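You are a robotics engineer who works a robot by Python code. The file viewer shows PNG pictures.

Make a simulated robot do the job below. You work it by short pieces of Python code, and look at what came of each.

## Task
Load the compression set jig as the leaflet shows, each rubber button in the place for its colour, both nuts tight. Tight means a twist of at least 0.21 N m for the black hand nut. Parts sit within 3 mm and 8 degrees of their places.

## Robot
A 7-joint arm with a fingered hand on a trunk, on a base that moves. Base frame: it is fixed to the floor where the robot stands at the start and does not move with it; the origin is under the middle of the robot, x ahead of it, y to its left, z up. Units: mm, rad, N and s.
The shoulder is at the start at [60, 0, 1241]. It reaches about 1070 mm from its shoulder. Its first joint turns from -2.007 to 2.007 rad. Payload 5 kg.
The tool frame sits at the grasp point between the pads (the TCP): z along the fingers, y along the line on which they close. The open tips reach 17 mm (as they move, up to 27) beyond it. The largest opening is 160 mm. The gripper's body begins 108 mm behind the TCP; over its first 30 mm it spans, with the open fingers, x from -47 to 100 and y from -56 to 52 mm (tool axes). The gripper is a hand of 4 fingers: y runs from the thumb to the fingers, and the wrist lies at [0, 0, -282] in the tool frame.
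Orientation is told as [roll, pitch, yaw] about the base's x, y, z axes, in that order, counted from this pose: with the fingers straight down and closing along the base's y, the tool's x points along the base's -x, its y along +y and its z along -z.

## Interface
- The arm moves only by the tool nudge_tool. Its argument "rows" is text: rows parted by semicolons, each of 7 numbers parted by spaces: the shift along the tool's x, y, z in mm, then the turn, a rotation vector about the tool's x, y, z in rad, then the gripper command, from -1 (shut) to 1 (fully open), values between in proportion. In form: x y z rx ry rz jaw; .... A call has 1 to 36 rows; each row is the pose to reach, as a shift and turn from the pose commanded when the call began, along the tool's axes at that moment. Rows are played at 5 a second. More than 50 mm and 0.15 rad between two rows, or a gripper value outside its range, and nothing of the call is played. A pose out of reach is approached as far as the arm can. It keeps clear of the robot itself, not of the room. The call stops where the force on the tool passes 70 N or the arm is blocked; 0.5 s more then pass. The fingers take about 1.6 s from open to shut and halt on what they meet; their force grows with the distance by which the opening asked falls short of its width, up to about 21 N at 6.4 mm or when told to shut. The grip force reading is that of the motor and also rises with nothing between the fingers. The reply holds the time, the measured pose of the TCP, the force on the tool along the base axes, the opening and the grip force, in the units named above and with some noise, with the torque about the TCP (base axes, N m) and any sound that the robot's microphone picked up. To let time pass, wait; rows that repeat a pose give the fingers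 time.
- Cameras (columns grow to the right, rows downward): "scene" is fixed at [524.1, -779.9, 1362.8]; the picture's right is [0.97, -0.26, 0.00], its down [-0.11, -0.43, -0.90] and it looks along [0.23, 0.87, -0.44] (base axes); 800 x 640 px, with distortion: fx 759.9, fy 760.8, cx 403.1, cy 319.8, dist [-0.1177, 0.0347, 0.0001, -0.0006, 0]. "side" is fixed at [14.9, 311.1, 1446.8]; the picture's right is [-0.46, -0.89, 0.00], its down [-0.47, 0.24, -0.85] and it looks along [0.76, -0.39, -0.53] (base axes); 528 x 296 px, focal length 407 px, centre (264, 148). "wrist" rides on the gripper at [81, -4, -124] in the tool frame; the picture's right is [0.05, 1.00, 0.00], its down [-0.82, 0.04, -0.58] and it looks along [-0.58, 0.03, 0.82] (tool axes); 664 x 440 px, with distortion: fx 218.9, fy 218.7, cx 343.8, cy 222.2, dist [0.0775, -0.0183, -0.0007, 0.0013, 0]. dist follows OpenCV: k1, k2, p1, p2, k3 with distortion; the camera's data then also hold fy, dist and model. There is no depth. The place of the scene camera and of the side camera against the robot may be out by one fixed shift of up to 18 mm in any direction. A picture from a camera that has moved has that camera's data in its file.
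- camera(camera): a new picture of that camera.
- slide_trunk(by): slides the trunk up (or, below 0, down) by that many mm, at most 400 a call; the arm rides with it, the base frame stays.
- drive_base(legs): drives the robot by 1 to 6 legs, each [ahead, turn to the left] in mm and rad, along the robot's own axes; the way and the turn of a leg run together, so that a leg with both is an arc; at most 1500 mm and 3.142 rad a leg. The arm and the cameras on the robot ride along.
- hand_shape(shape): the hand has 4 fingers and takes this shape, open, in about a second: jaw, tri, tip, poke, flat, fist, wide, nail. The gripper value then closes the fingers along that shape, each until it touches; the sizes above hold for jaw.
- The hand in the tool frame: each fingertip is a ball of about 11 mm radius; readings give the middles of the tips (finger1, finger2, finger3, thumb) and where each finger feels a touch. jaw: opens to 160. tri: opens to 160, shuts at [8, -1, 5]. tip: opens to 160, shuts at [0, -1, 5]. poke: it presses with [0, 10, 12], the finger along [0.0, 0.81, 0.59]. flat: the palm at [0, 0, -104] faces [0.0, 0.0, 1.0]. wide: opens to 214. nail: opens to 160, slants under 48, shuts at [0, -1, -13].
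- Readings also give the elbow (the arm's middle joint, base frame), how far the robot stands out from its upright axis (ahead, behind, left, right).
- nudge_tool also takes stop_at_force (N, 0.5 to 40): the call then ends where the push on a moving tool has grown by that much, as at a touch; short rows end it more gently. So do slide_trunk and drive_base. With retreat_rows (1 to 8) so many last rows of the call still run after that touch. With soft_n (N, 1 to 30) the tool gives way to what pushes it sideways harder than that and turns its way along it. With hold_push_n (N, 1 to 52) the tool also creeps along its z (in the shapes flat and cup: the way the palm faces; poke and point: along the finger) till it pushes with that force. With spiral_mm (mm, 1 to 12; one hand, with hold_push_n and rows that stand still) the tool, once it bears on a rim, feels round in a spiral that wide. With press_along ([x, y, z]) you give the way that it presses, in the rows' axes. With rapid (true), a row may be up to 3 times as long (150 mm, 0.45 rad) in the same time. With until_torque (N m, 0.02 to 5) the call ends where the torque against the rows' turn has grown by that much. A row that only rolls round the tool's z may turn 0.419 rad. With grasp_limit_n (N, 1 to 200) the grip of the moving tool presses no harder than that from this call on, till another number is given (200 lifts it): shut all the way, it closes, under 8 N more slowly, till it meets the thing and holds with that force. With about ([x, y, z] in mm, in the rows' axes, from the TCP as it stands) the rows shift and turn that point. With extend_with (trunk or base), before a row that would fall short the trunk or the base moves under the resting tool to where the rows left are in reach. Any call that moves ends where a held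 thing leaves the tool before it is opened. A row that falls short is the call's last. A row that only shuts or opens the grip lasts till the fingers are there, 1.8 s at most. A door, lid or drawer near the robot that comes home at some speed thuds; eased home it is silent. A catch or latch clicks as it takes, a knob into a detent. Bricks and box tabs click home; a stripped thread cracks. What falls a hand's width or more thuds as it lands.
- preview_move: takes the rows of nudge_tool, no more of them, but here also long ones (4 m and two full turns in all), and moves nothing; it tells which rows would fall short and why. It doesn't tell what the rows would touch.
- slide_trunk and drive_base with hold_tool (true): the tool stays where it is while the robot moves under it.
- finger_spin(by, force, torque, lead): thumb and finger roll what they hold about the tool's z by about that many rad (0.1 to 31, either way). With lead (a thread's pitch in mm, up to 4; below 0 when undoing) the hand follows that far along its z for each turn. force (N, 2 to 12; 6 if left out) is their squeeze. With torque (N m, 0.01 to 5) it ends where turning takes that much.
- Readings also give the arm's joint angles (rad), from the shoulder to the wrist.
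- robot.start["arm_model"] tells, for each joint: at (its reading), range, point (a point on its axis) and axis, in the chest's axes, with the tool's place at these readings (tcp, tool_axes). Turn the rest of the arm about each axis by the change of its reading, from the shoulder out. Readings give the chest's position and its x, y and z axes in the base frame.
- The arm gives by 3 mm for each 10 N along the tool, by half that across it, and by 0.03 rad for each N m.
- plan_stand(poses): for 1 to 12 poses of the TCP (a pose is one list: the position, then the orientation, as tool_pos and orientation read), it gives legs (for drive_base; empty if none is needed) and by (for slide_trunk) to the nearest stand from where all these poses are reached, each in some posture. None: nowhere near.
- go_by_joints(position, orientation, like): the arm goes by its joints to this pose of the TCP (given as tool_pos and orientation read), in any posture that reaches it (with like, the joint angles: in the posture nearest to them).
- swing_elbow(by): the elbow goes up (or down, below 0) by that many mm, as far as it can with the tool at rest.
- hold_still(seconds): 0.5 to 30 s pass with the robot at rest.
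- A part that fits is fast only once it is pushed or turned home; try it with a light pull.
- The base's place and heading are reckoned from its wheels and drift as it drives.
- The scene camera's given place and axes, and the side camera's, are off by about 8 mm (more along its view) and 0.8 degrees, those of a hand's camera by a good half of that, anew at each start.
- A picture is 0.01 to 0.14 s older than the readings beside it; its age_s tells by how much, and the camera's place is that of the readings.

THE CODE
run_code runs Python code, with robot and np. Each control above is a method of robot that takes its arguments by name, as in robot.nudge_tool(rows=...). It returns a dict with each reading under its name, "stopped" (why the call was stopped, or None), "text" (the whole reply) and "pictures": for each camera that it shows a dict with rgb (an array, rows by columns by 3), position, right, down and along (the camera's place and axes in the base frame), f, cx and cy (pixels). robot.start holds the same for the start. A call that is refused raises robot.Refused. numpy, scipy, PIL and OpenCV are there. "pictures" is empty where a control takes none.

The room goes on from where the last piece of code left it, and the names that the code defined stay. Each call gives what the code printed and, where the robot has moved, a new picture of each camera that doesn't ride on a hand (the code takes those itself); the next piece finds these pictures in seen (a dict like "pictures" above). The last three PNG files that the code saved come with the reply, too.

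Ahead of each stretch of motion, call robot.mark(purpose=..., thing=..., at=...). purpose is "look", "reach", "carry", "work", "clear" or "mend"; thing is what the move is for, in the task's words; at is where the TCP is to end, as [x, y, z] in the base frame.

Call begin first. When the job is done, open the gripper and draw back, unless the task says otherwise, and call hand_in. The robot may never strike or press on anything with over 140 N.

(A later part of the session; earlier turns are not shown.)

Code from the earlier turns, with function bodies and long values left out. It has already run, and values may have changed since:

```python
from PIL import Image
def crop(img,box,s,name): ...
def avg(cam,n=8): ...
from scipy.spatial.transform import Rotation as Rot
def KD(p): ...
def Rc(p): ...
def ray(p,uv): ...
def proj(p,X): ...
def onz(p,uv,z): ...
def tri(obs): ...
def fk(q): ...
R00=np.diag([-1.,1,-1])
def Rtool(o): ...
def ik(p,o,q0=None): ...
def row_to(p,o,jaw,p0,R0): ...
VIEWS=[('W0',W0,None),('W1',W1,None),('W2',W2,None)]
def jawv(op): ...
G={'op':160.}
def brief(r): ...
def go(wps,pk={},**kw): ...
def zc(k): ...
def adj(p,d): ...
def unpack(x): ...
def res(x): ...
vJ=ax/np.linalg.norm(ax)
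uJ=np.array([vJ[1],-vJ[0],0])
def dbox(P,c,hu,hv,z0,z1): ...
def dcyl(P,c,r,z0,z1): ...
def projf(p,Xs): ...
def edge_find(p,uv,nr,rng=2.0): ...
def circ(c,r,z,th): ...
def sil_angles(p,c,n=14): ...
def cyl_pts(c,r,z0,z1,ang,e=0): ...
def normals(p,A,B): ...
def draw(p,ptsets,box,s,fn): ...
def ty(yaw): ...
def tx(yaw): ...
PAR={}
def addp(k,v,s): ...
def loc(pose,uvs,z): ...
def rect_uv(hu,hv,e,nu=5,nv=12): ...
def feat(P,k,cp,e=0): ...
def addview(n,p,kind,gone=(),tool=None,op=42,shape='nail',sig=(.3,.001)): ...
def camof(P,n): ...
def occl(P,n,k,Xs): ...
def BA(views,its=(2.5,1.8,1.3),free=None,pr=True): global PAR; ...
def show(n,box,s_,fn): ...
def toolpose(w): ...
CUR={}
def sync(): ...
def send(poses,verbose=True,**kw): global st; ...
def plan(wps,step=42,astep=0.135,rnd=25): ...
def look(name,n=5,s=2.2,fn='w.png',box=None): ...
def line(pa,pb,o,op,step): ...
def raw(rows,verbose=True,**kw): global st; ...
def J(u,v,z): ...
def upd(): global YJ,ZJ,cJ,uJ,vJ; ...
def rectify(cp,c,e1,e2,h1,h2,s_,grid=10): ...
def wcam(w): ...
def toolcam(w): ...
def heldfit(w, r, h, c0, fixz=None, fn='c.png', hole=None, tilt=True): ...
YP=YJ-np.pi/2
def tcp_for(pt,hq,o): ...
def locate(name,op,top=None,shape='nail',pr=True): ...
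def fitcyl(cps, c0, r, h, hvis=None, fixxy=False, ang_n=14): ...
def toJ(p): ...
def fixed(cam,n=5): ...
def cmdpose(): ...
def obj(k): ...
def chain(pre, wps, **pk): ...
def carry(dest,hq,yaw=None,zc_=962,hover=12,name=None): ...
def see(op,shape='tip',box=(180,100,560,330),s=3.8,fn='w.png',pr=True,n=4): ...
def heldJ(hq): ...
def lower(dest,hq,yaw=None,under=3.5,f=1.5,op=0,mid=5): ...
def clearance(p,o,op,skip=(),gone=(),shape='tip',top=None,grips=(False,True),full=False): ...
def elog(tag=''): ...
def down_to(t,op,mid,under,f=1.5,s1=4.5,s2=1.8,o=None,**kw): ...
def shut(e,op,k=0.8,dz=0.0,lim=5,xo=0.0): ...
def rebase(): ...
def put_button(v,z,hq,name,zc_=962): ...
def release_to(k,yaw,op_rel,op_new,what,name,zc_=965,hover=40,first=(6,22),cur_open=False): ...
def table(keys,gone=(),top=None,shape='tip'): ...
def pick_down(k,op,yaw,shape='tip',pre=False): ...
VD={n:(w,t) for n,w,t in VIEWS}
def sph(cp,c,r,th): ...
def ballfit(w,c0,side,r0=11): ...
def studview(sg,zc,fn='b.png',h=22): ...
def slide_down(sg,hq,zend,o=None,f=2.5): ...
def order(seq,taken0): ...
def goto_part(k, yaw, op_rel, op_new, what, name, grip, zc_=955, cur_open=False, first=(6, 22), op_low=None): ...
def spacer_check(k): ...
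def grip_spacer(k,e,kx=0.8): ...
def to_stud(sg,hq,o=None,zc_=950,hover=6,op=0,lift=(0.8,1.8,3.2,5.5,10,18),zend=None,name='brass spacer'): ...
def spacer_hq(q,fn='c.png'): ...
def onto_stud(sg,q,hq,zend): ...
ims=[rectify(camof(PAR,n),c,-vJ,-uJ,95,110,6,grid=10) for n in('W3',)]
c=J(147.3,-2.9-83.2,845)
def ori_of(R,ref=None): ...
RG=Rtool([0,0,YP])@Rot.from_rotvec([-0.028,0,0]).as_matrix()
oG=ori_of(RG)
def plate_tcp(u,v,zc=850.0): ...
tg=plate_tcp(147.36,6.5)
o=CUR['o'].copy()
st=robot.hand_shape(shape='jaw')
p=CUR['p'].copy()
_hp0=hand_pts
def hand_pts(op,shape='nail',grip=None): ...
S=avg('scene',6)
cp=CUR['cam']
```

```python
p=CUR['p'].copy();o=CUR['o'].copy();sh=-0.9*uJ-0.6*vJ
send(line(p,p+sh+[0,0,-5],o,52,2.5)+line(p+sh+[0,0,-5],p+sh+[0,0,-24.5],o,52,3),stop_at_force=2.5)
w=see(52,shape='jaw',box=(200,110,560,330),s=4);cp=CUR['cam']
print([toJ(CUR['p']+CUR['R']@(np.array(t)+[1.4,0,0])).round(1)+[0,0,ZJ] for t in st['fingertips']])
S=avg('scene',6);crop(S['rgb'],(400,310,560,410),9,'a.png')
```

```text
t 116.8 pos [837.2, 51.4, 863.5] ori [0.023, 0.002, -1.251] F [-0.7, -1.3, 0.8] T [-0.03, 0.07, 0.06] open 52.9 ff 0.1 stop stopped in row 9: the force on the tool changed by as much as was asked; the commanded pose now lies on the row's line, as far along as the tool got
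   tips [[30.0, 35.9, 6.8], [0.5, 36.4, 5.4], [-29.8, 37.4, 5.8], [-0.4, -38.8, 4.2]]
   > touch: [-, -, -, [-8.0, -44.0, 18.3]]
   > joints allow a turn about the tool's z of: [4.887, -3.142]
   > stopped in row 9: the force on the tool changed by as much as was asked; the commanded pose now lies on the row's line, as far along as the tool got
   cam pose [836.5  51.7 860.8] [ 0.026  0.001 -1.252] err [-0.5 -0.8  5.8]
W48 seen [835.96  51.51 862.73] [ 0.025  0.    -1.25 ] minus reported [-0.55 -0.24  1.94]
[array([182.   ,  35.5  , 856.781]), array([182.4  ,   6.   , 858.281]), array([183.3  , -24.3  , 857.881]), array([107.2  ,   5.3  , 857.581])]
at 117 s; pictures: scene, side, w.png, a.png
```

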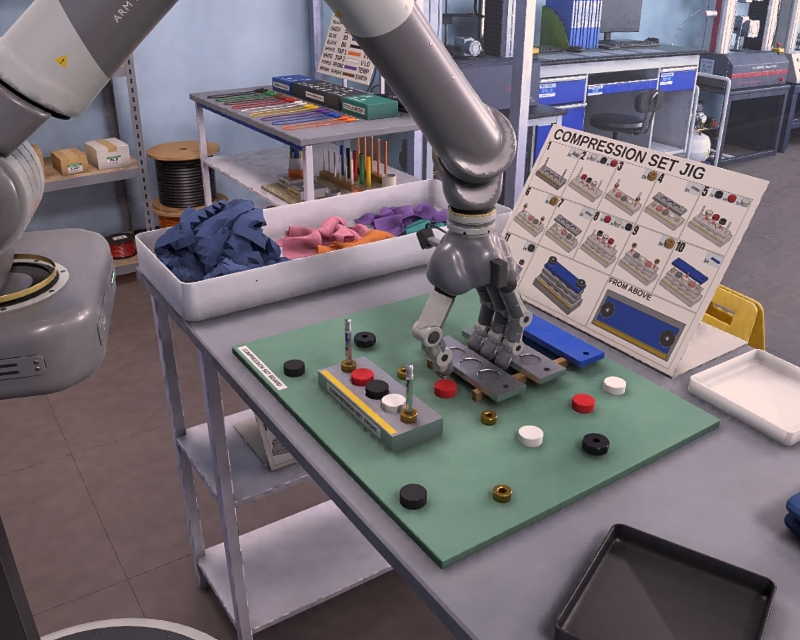

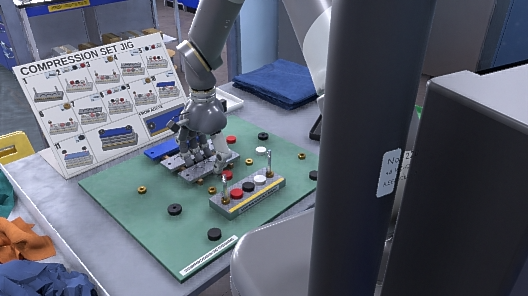

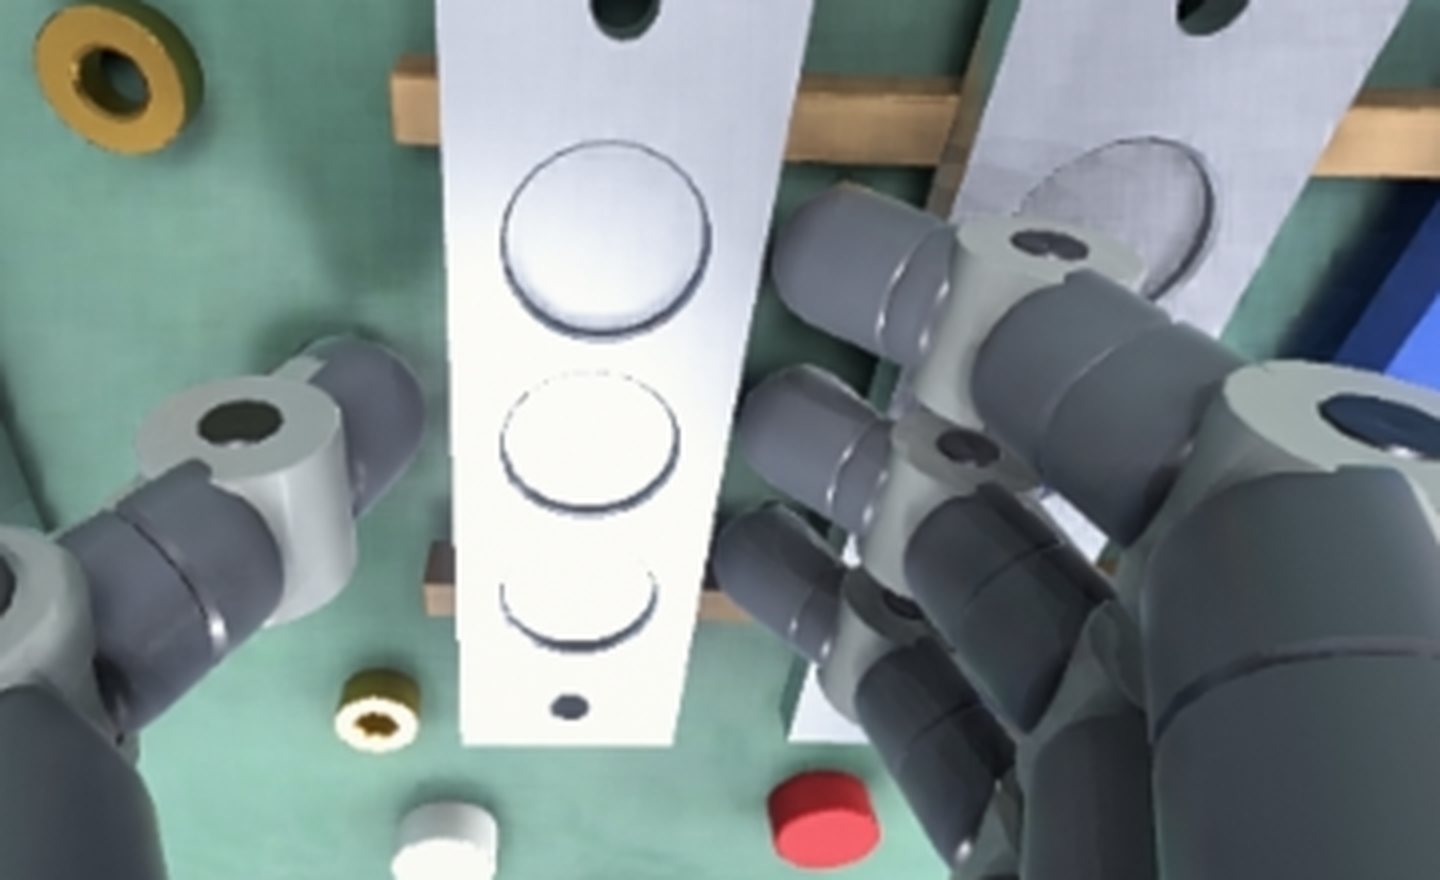

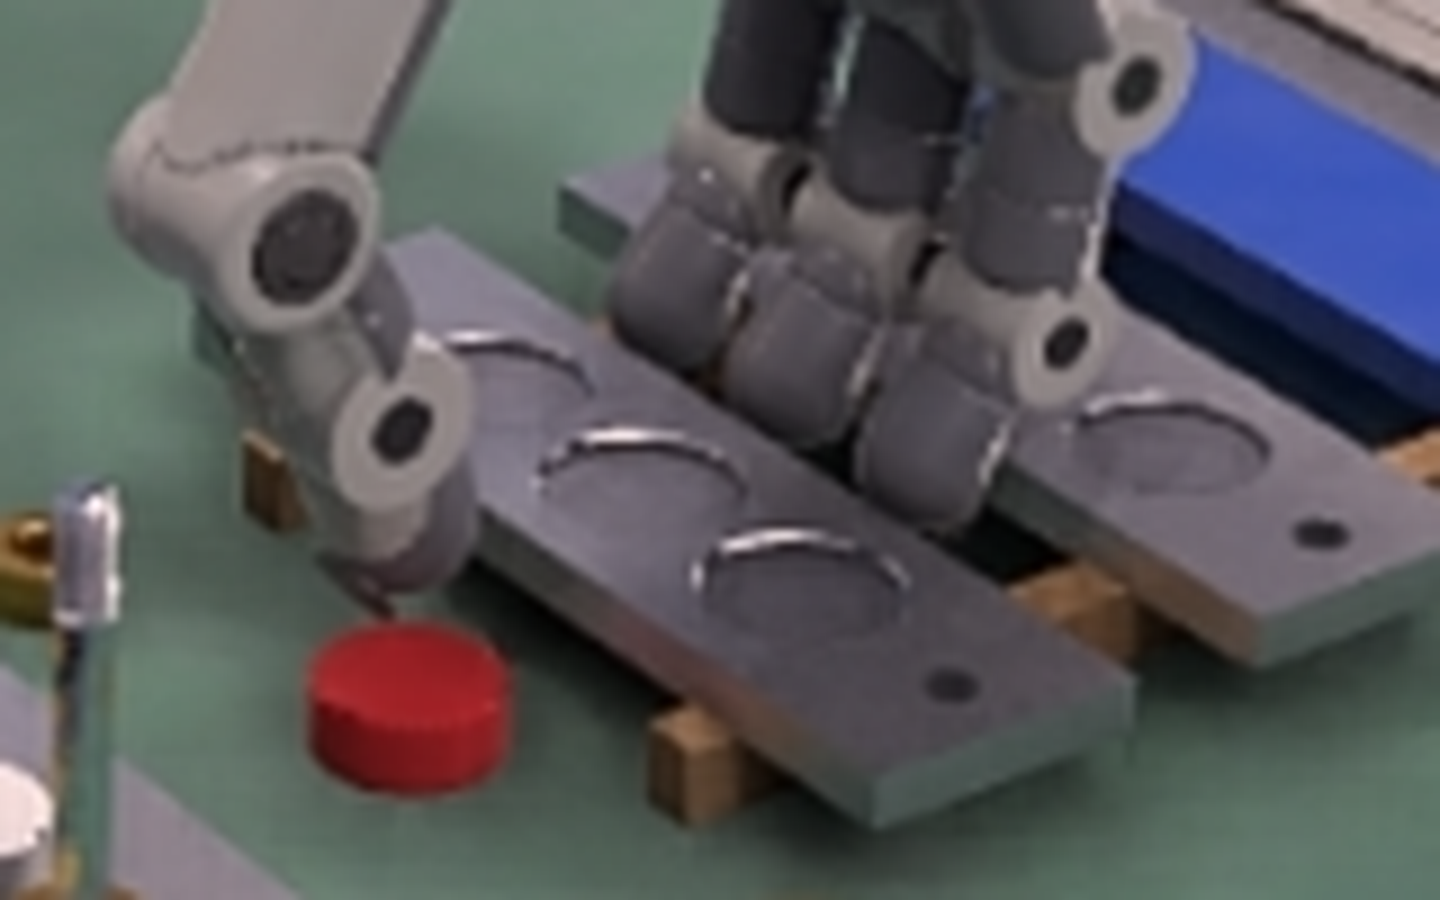

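```python
robot.mark(purpose='mend',thing='grey plate',at=tg.round(1).tolist())
elog()
RG=Rtool([0,0,YP])@Rot.from_rotvec([-0.028,0,0]).as_matrix()@Rot.from_rotvec([0,0.05,0]).as_matrix();oG=ori_of(RG)
BIAS=np.array([-0.7,-0.4,-1.4])
tg=plate_tcp(147.6,7.9)
rebase();p=CUR['p'].copy();o=CUR['o'].copy();a=tg+[0,0,8.6]
send([(p+[0,0,0.8],o,52),(0.5*(p+a)+[0,0,0.5],0.5*(o+oG),52),(a,oG,52),(a-[0,0,0.3],oG,52)])
w=see(52,shape='jaw',box=(200,110,560,330),s=4);cp=CUR['cam'];elog()
def tipsJ(): return [(toJ(CUR['p']+CUR['R']@(np.array(t)+[1.4,0,0]))+[0,0,ZJ]).round(1).tolist() for t in st['fingertips']]
print(tipsJ())
```

```text
cmd [837.   52.  864.4] seen-cmd [-1.03 -0.52 -1.7 ] [-0.     0.004 -0.003] tool_pos-cmd [ 0.2 -0.6 -0.9]
t 117.8 pos [838.7, 54.3, 863.3] ori [0.027, 0.047, -1.243] F [-0.2, 0.0, 0.7] T [-0.05, -0.03, 0.0] open 52.1 ff 0.0 stop None
   tips [[30.0, 35.9, 6.8], [0.5, 36.4, 5.4], [-29.8, 37.4, 5.8], [0.0, -37.9, 4.5]]
   > joints allow a turn about the tool's z of: [4.887, -3.142]
   cam pose [835.5  53.5 863.2] [ 0.027  0.046 -1.242] err [-1.3 -0.4  0. ]
W49 seen [836.38  53.6  863.03] [ 0.027  0.046 -1.243] minus reported [ 0.92  0.12 -0.19]
 cmd [837.4  54.2 864.8] seen-cmd [-1.   -0.63 -1.72] [-0.004 -0.001  0.004] tool_pos-cmd [ 1.3  0.1 -1.5]
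[[182.9, 37.9, 858.7], [183.5, 8.3, 858.7], [184.6, -21.9, 856.9], [109.2, 7.5, 857.6]]
at 118 s; pictures: scene, side, w.png
```

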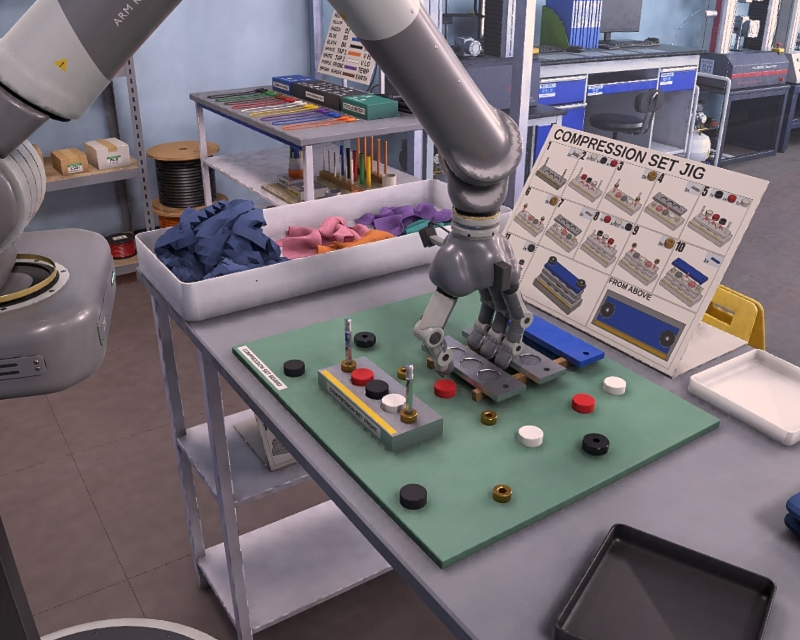

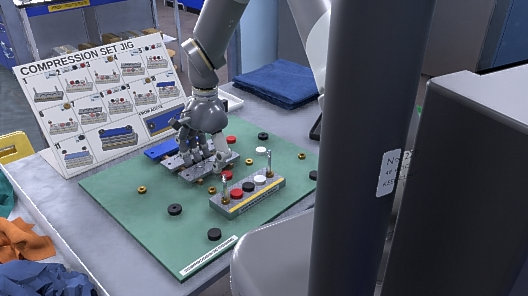

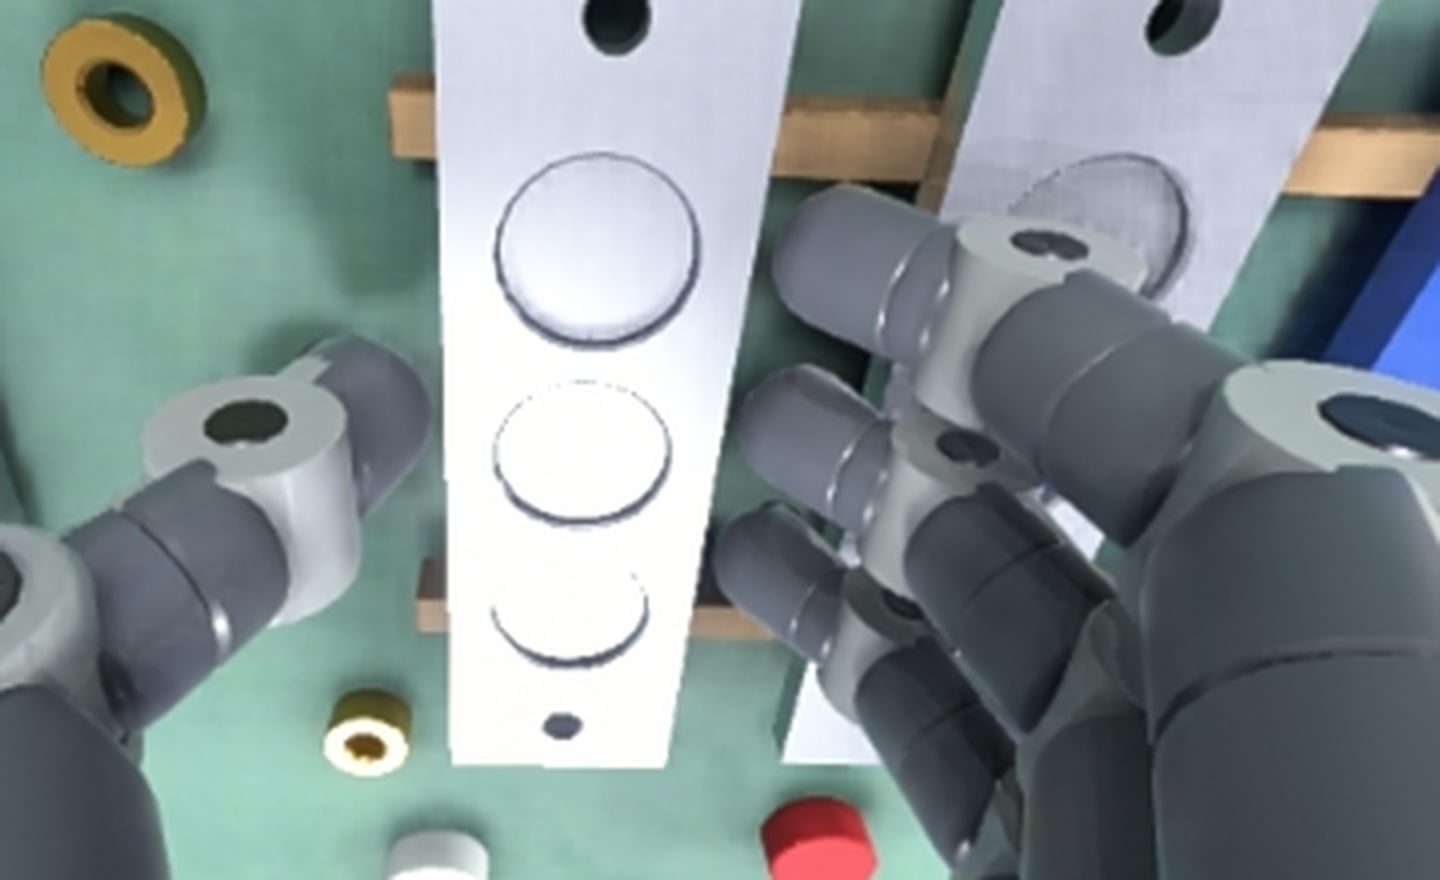

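```python
p=CUR['p'].copy();o=CUR['o'].copy()
send(line(p,p+[0,0,-8.0]+0.2*vJ,o,52,1.6),stop_at_force=3)
w=see(52,shape='jaw',box=(200,110,560,330),s=4);print(tipsJ())
S=avg('scene',6);crop(S['rgb'],(400,310,560,410),9,'a.png')
```

```text
t 119.3 pos [836.9, 53.4, 860.5] ori [0.029, 0.045, -1.245] F [-1.6, -1.4, 1.5] T [-0.02, -0.07, -0.03] open 51.6 ff 0.1 stop stopped in row 5: the force on the tool changed by as much as was asked; the commanded pose now lies on the row's line, as far along as the tool got
   tips [[30.0, 35.9, 6.8], [0.5, 36.4, 5.4], [-29.9, 35.1, 7.0], [0.0, -37.9, 4.5]]
   > touch: [[36.3, 36.6, 19.2], -, [-31.4, 50.4, 4.9], -]
   > joints allow a turn about the tool's z of: [4.887, -3.142]
   > stopped in row 5: the force on the tool changed by as much as was asked; the commanded pose now lies on the row's line, as far along as the tool got
   cam pose [836.8  54.5 858.8] [ 0.029  0.046 -1.246] err [0.5 0.7 3.7]
W50 seen [836.35  54.36 859.18] [ 0.028  0.045 -1.245] minus reported [-0.5  -0.12  0.4 ]
[[183.2, 38.5, 854.8], [183.7, 9.0, 854.9], [182.5, -21.3, 851.9], [109.4, 8.3, 853.7]]
at 119 s; pictures: scene, side, w.png, a.png
```

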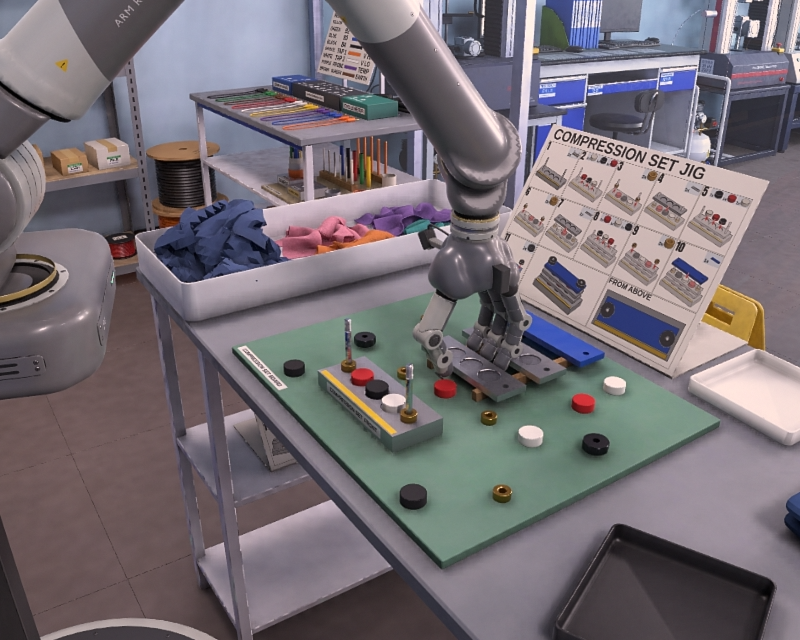

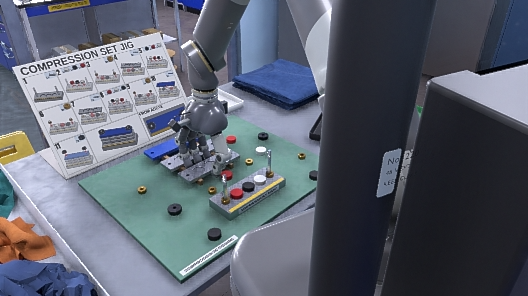

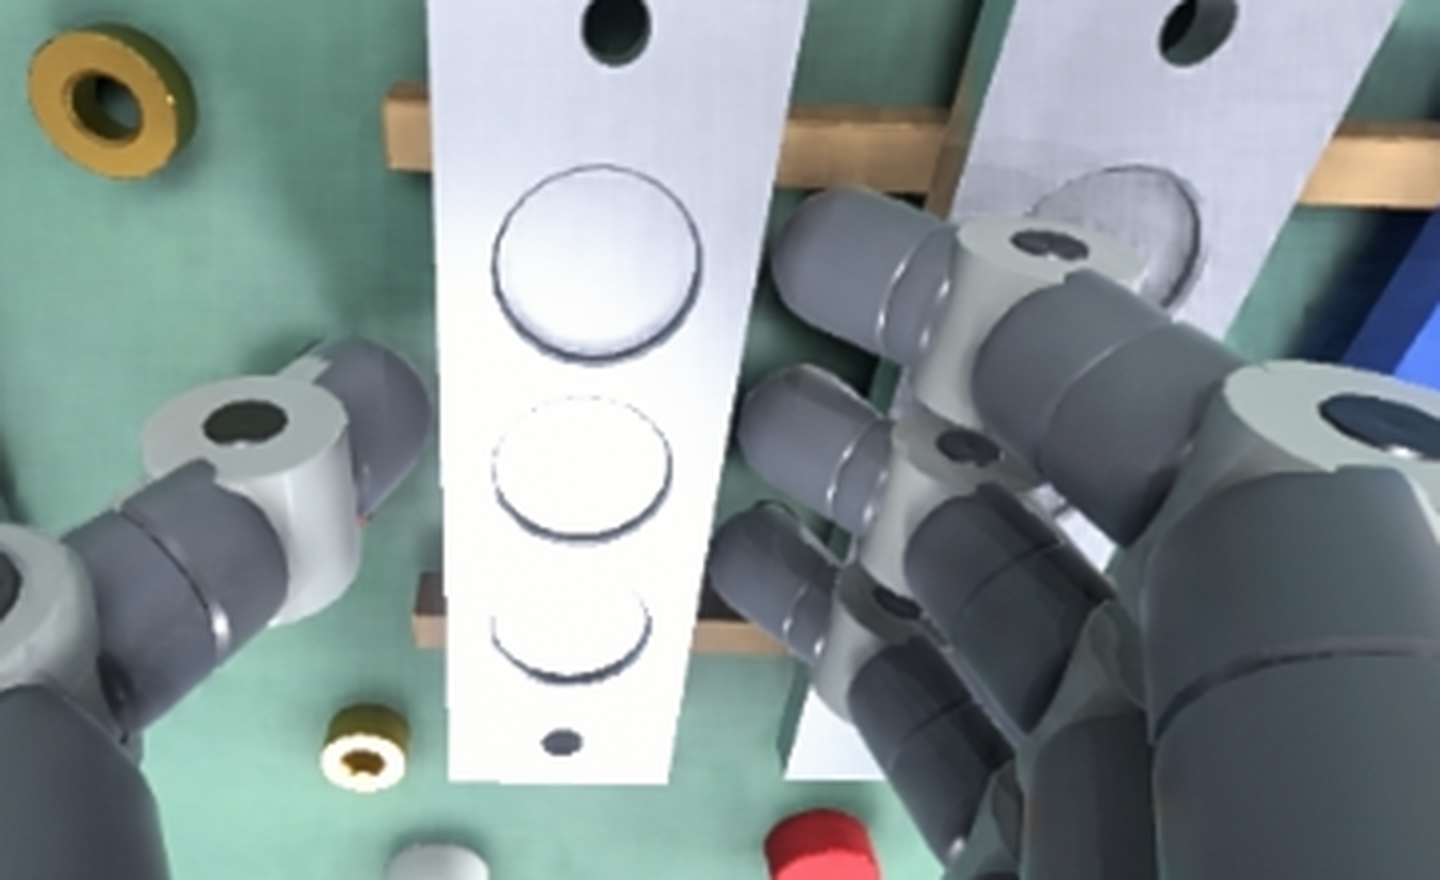

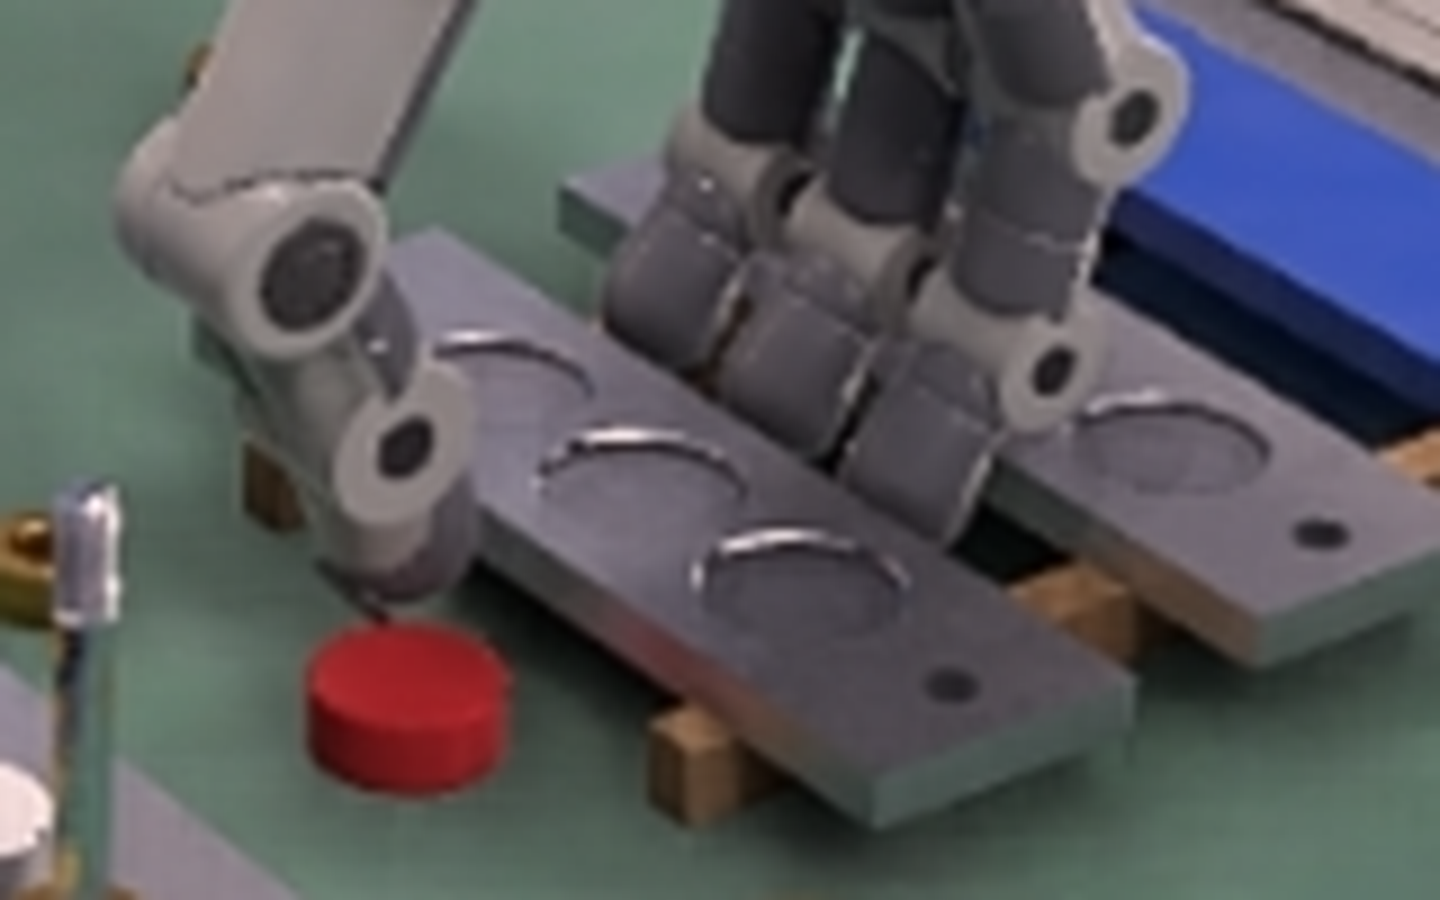

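```python
p=CUR['p'].copy();o=CUR['o'].copy();a=p-1.5*vJ-0.9*uJ;b=a-1.2*uJ-[0,0,4.0]
send([(a,o,52),(a,o,52)]+line(a,b,o,52,1.1),stop_at_force=5)
w=see(52,shape='jaw',box=(200,110,560,330),s=4);print(tipsJ())
S=avg('scene',6);crop(S['rgb'],(400,310,560,410),9,'a.png')
```

```text
t 120.8 pos [835.7, 52.8, 858.5] ori [0.032, 0.045, -1.244] F [-0.3, -0.2, 3.1] T [0.0, -0.12, -0.09] open 52.1 ff 0.1 stop None
   tips [[30.8, 37.1, 6.2], [-0.4, 36.9, 6.0], [-29.7, 36.6, 6.1], [0.0, -37.9, 4.5]]
   > touch: [[30.6, 27.3, 6.3], [-0.1, 27.2, 6.0], [-31.0, 53.1, 2.9], -]
   > joints allow a turn about the tool's z of: [4.887, -3.142]
   cam pose [834.2  52.8 856.5] [ 0.031  0.045 -1.243] err [-0.6  0.5  1.3]
W51 seen [834.09  52.39 857.19] [ 0.032  0.044 -1.244] minus reported [-0.13 -0.43  0.67]
[[181.6, 38.1, 853.6], [181.5, 7.0, 852.4], [181.3, -22.3, 851.0], [106.6, 7.1, 851.6]]
at 121 s; pictures: scene, side, w.png, a.png
```

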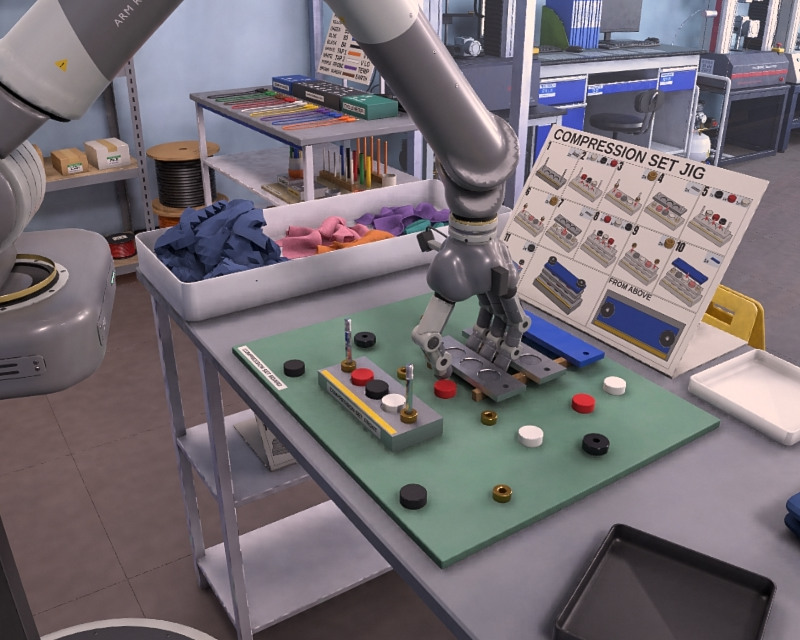

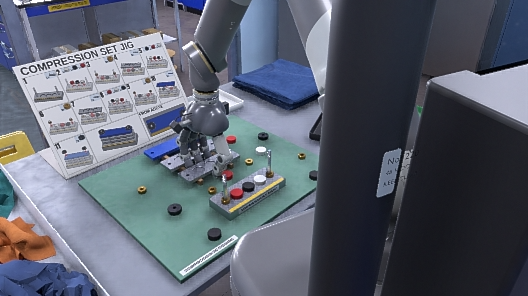

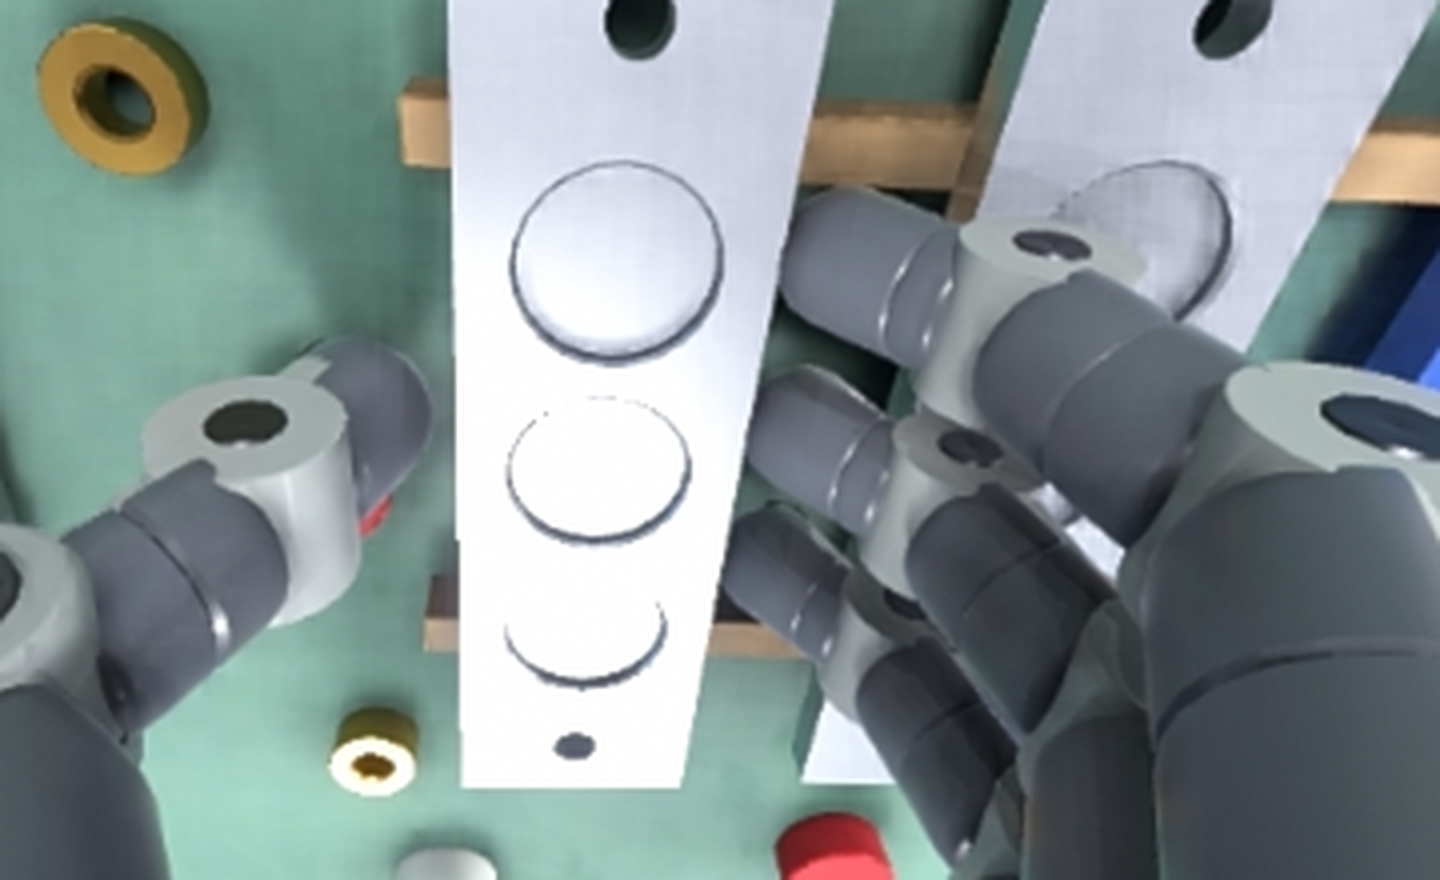

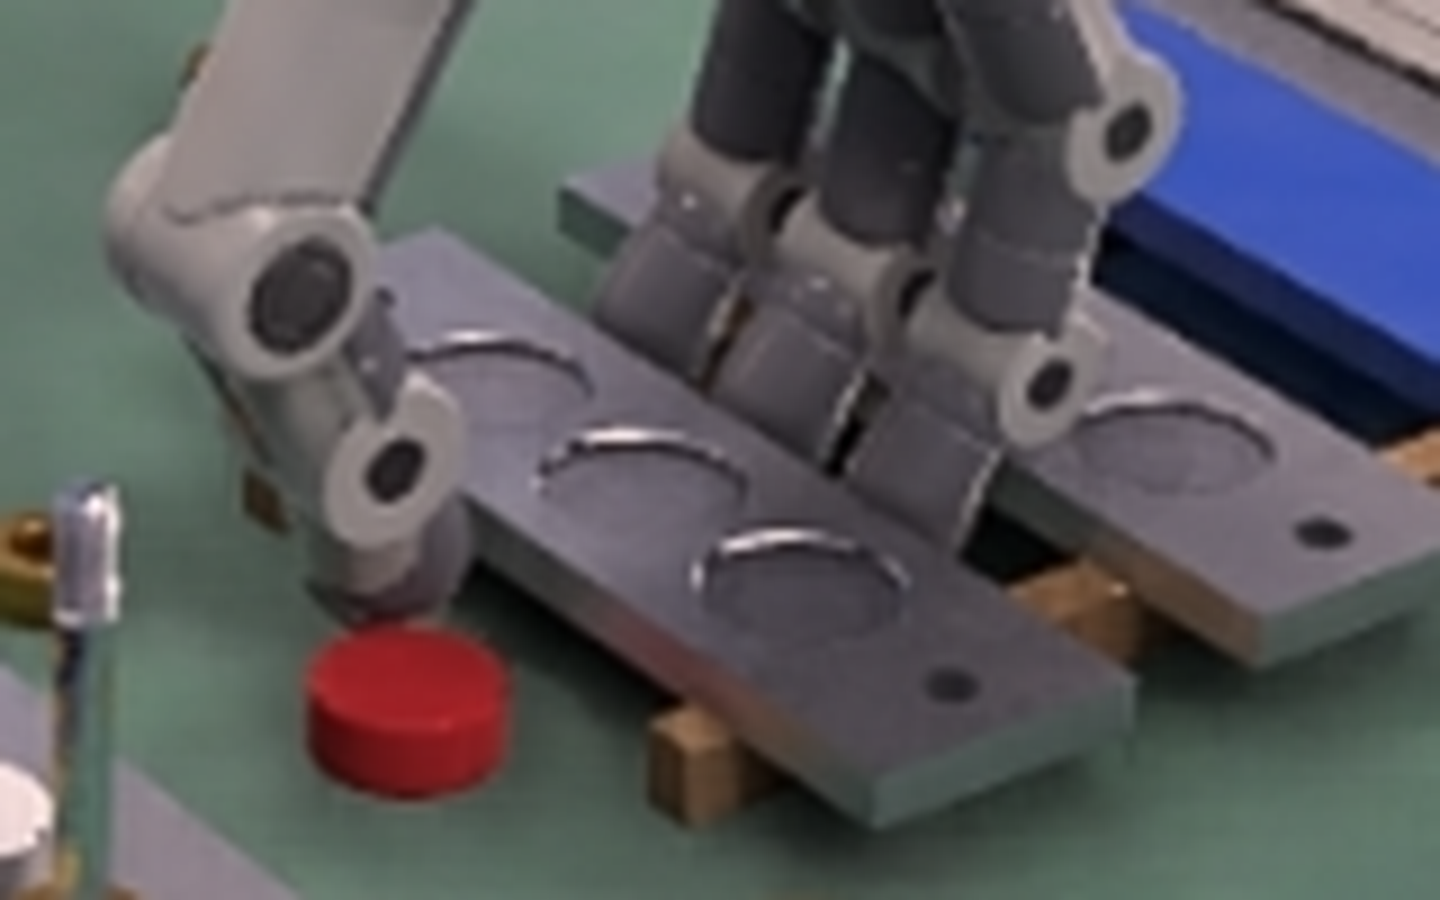

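```python
robot.mark(purpose='reach',thing='grey plate',at=tg.round(1).tolist())
p=CUR['p'].copy();o=CUR['o'].copy();b=p-1.3*uJ-[0,0,2.8]
send(line(p,b,o,52,1.1),stop_at_force=6)
w=see(52,shape='jaw',fn=None);print(tipsJ())
if max(t[2] for t in tipsJ()[1:])<851.3:
    raw('0 0 0 0 0 0 -1',grasp_limit_n=18)
    w=see(48,shape='jaw',box=(200,60,560,330),s=4);print(tipsJ())
S=avg('scene',6);crop(S['rgb'],(400,310,560,410),9,'a.png')
```

```text
t 122.0 pos [834.6, 51.9, 855.4] ori [0.035, 0.043, -1.241] F [-1.7, -0.4, 5.3] T [-0.05, -0.27, -0.02] open 52.2 ff 0.0 stop None
   tips [[30.3, 36.1, 7.2], [-0.4, 36.9, 6.0], [-30.3, 35.6, 6.4], [0.0, -37.9, 4.5]]
   > touch: [[30.4, 26.9, 6.1], [0.5, 27.1, 5.7], [-30.6, 49.9, 2.2], [-10.2, -44.5, 10.1]]
   > joints allow a turn about the tool's z of: [4.887, -3.142]
   cam pose [833.5  50.7 853.4] [ 0.035  0.044 -1.244] err [ 0.7 -1.2 -1. ]
W52 seen [833.86  51.21 854.67] [ 0.036  0.042 -1.243] minus reported [0.33 0.48 1.3 ]
[[180.0, 36.7, 850.1], [180.9, 5.9, 850.0], [179.7, -23.9, 848.3], [106.1, 6.1, 848.9]]
t 123.3 pos [835.3, 50.6, 854.8] ori [0.031, 0.045, -1.244] F [-1.2, 0.6, 1.7] T [0.01, -0.12, -0.04] open 42.6 ff 18.8 stop None
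   tips [[30.0, 34.8, 6.7], [0.6, 34.7, 5.4], [-30.6, 35.1, 6.1], [-0.5, -30.6, 4.0]]
   > mean force: [-0.8, 0.42, 3.81]
   > touch: [[31.1, 27.0, 6.3], [-0.6, 25.8, 6.6], [-30.1, 33.0, 3.6], [0.4, -20.6, 4.0]]
   > joints allow a turn about the tool's z of: [4.887, -3.142]
   cam pose [834.4  50.7 853.1] [ 0.032  0.044 -1.244]
W53 seen [833.54  50.78 853.28] [ 0.032  0.044 -1.243] minus reported [-0.9   0.06  0.18]
[[178.2, 36.0, 849.1], [178.2, 6.6, 849.1], [178.8, -24.5, 847.0], [112.9, 5.3, 848.4]]
at 123 s; pictures: scene, side, w.png, a.png
```

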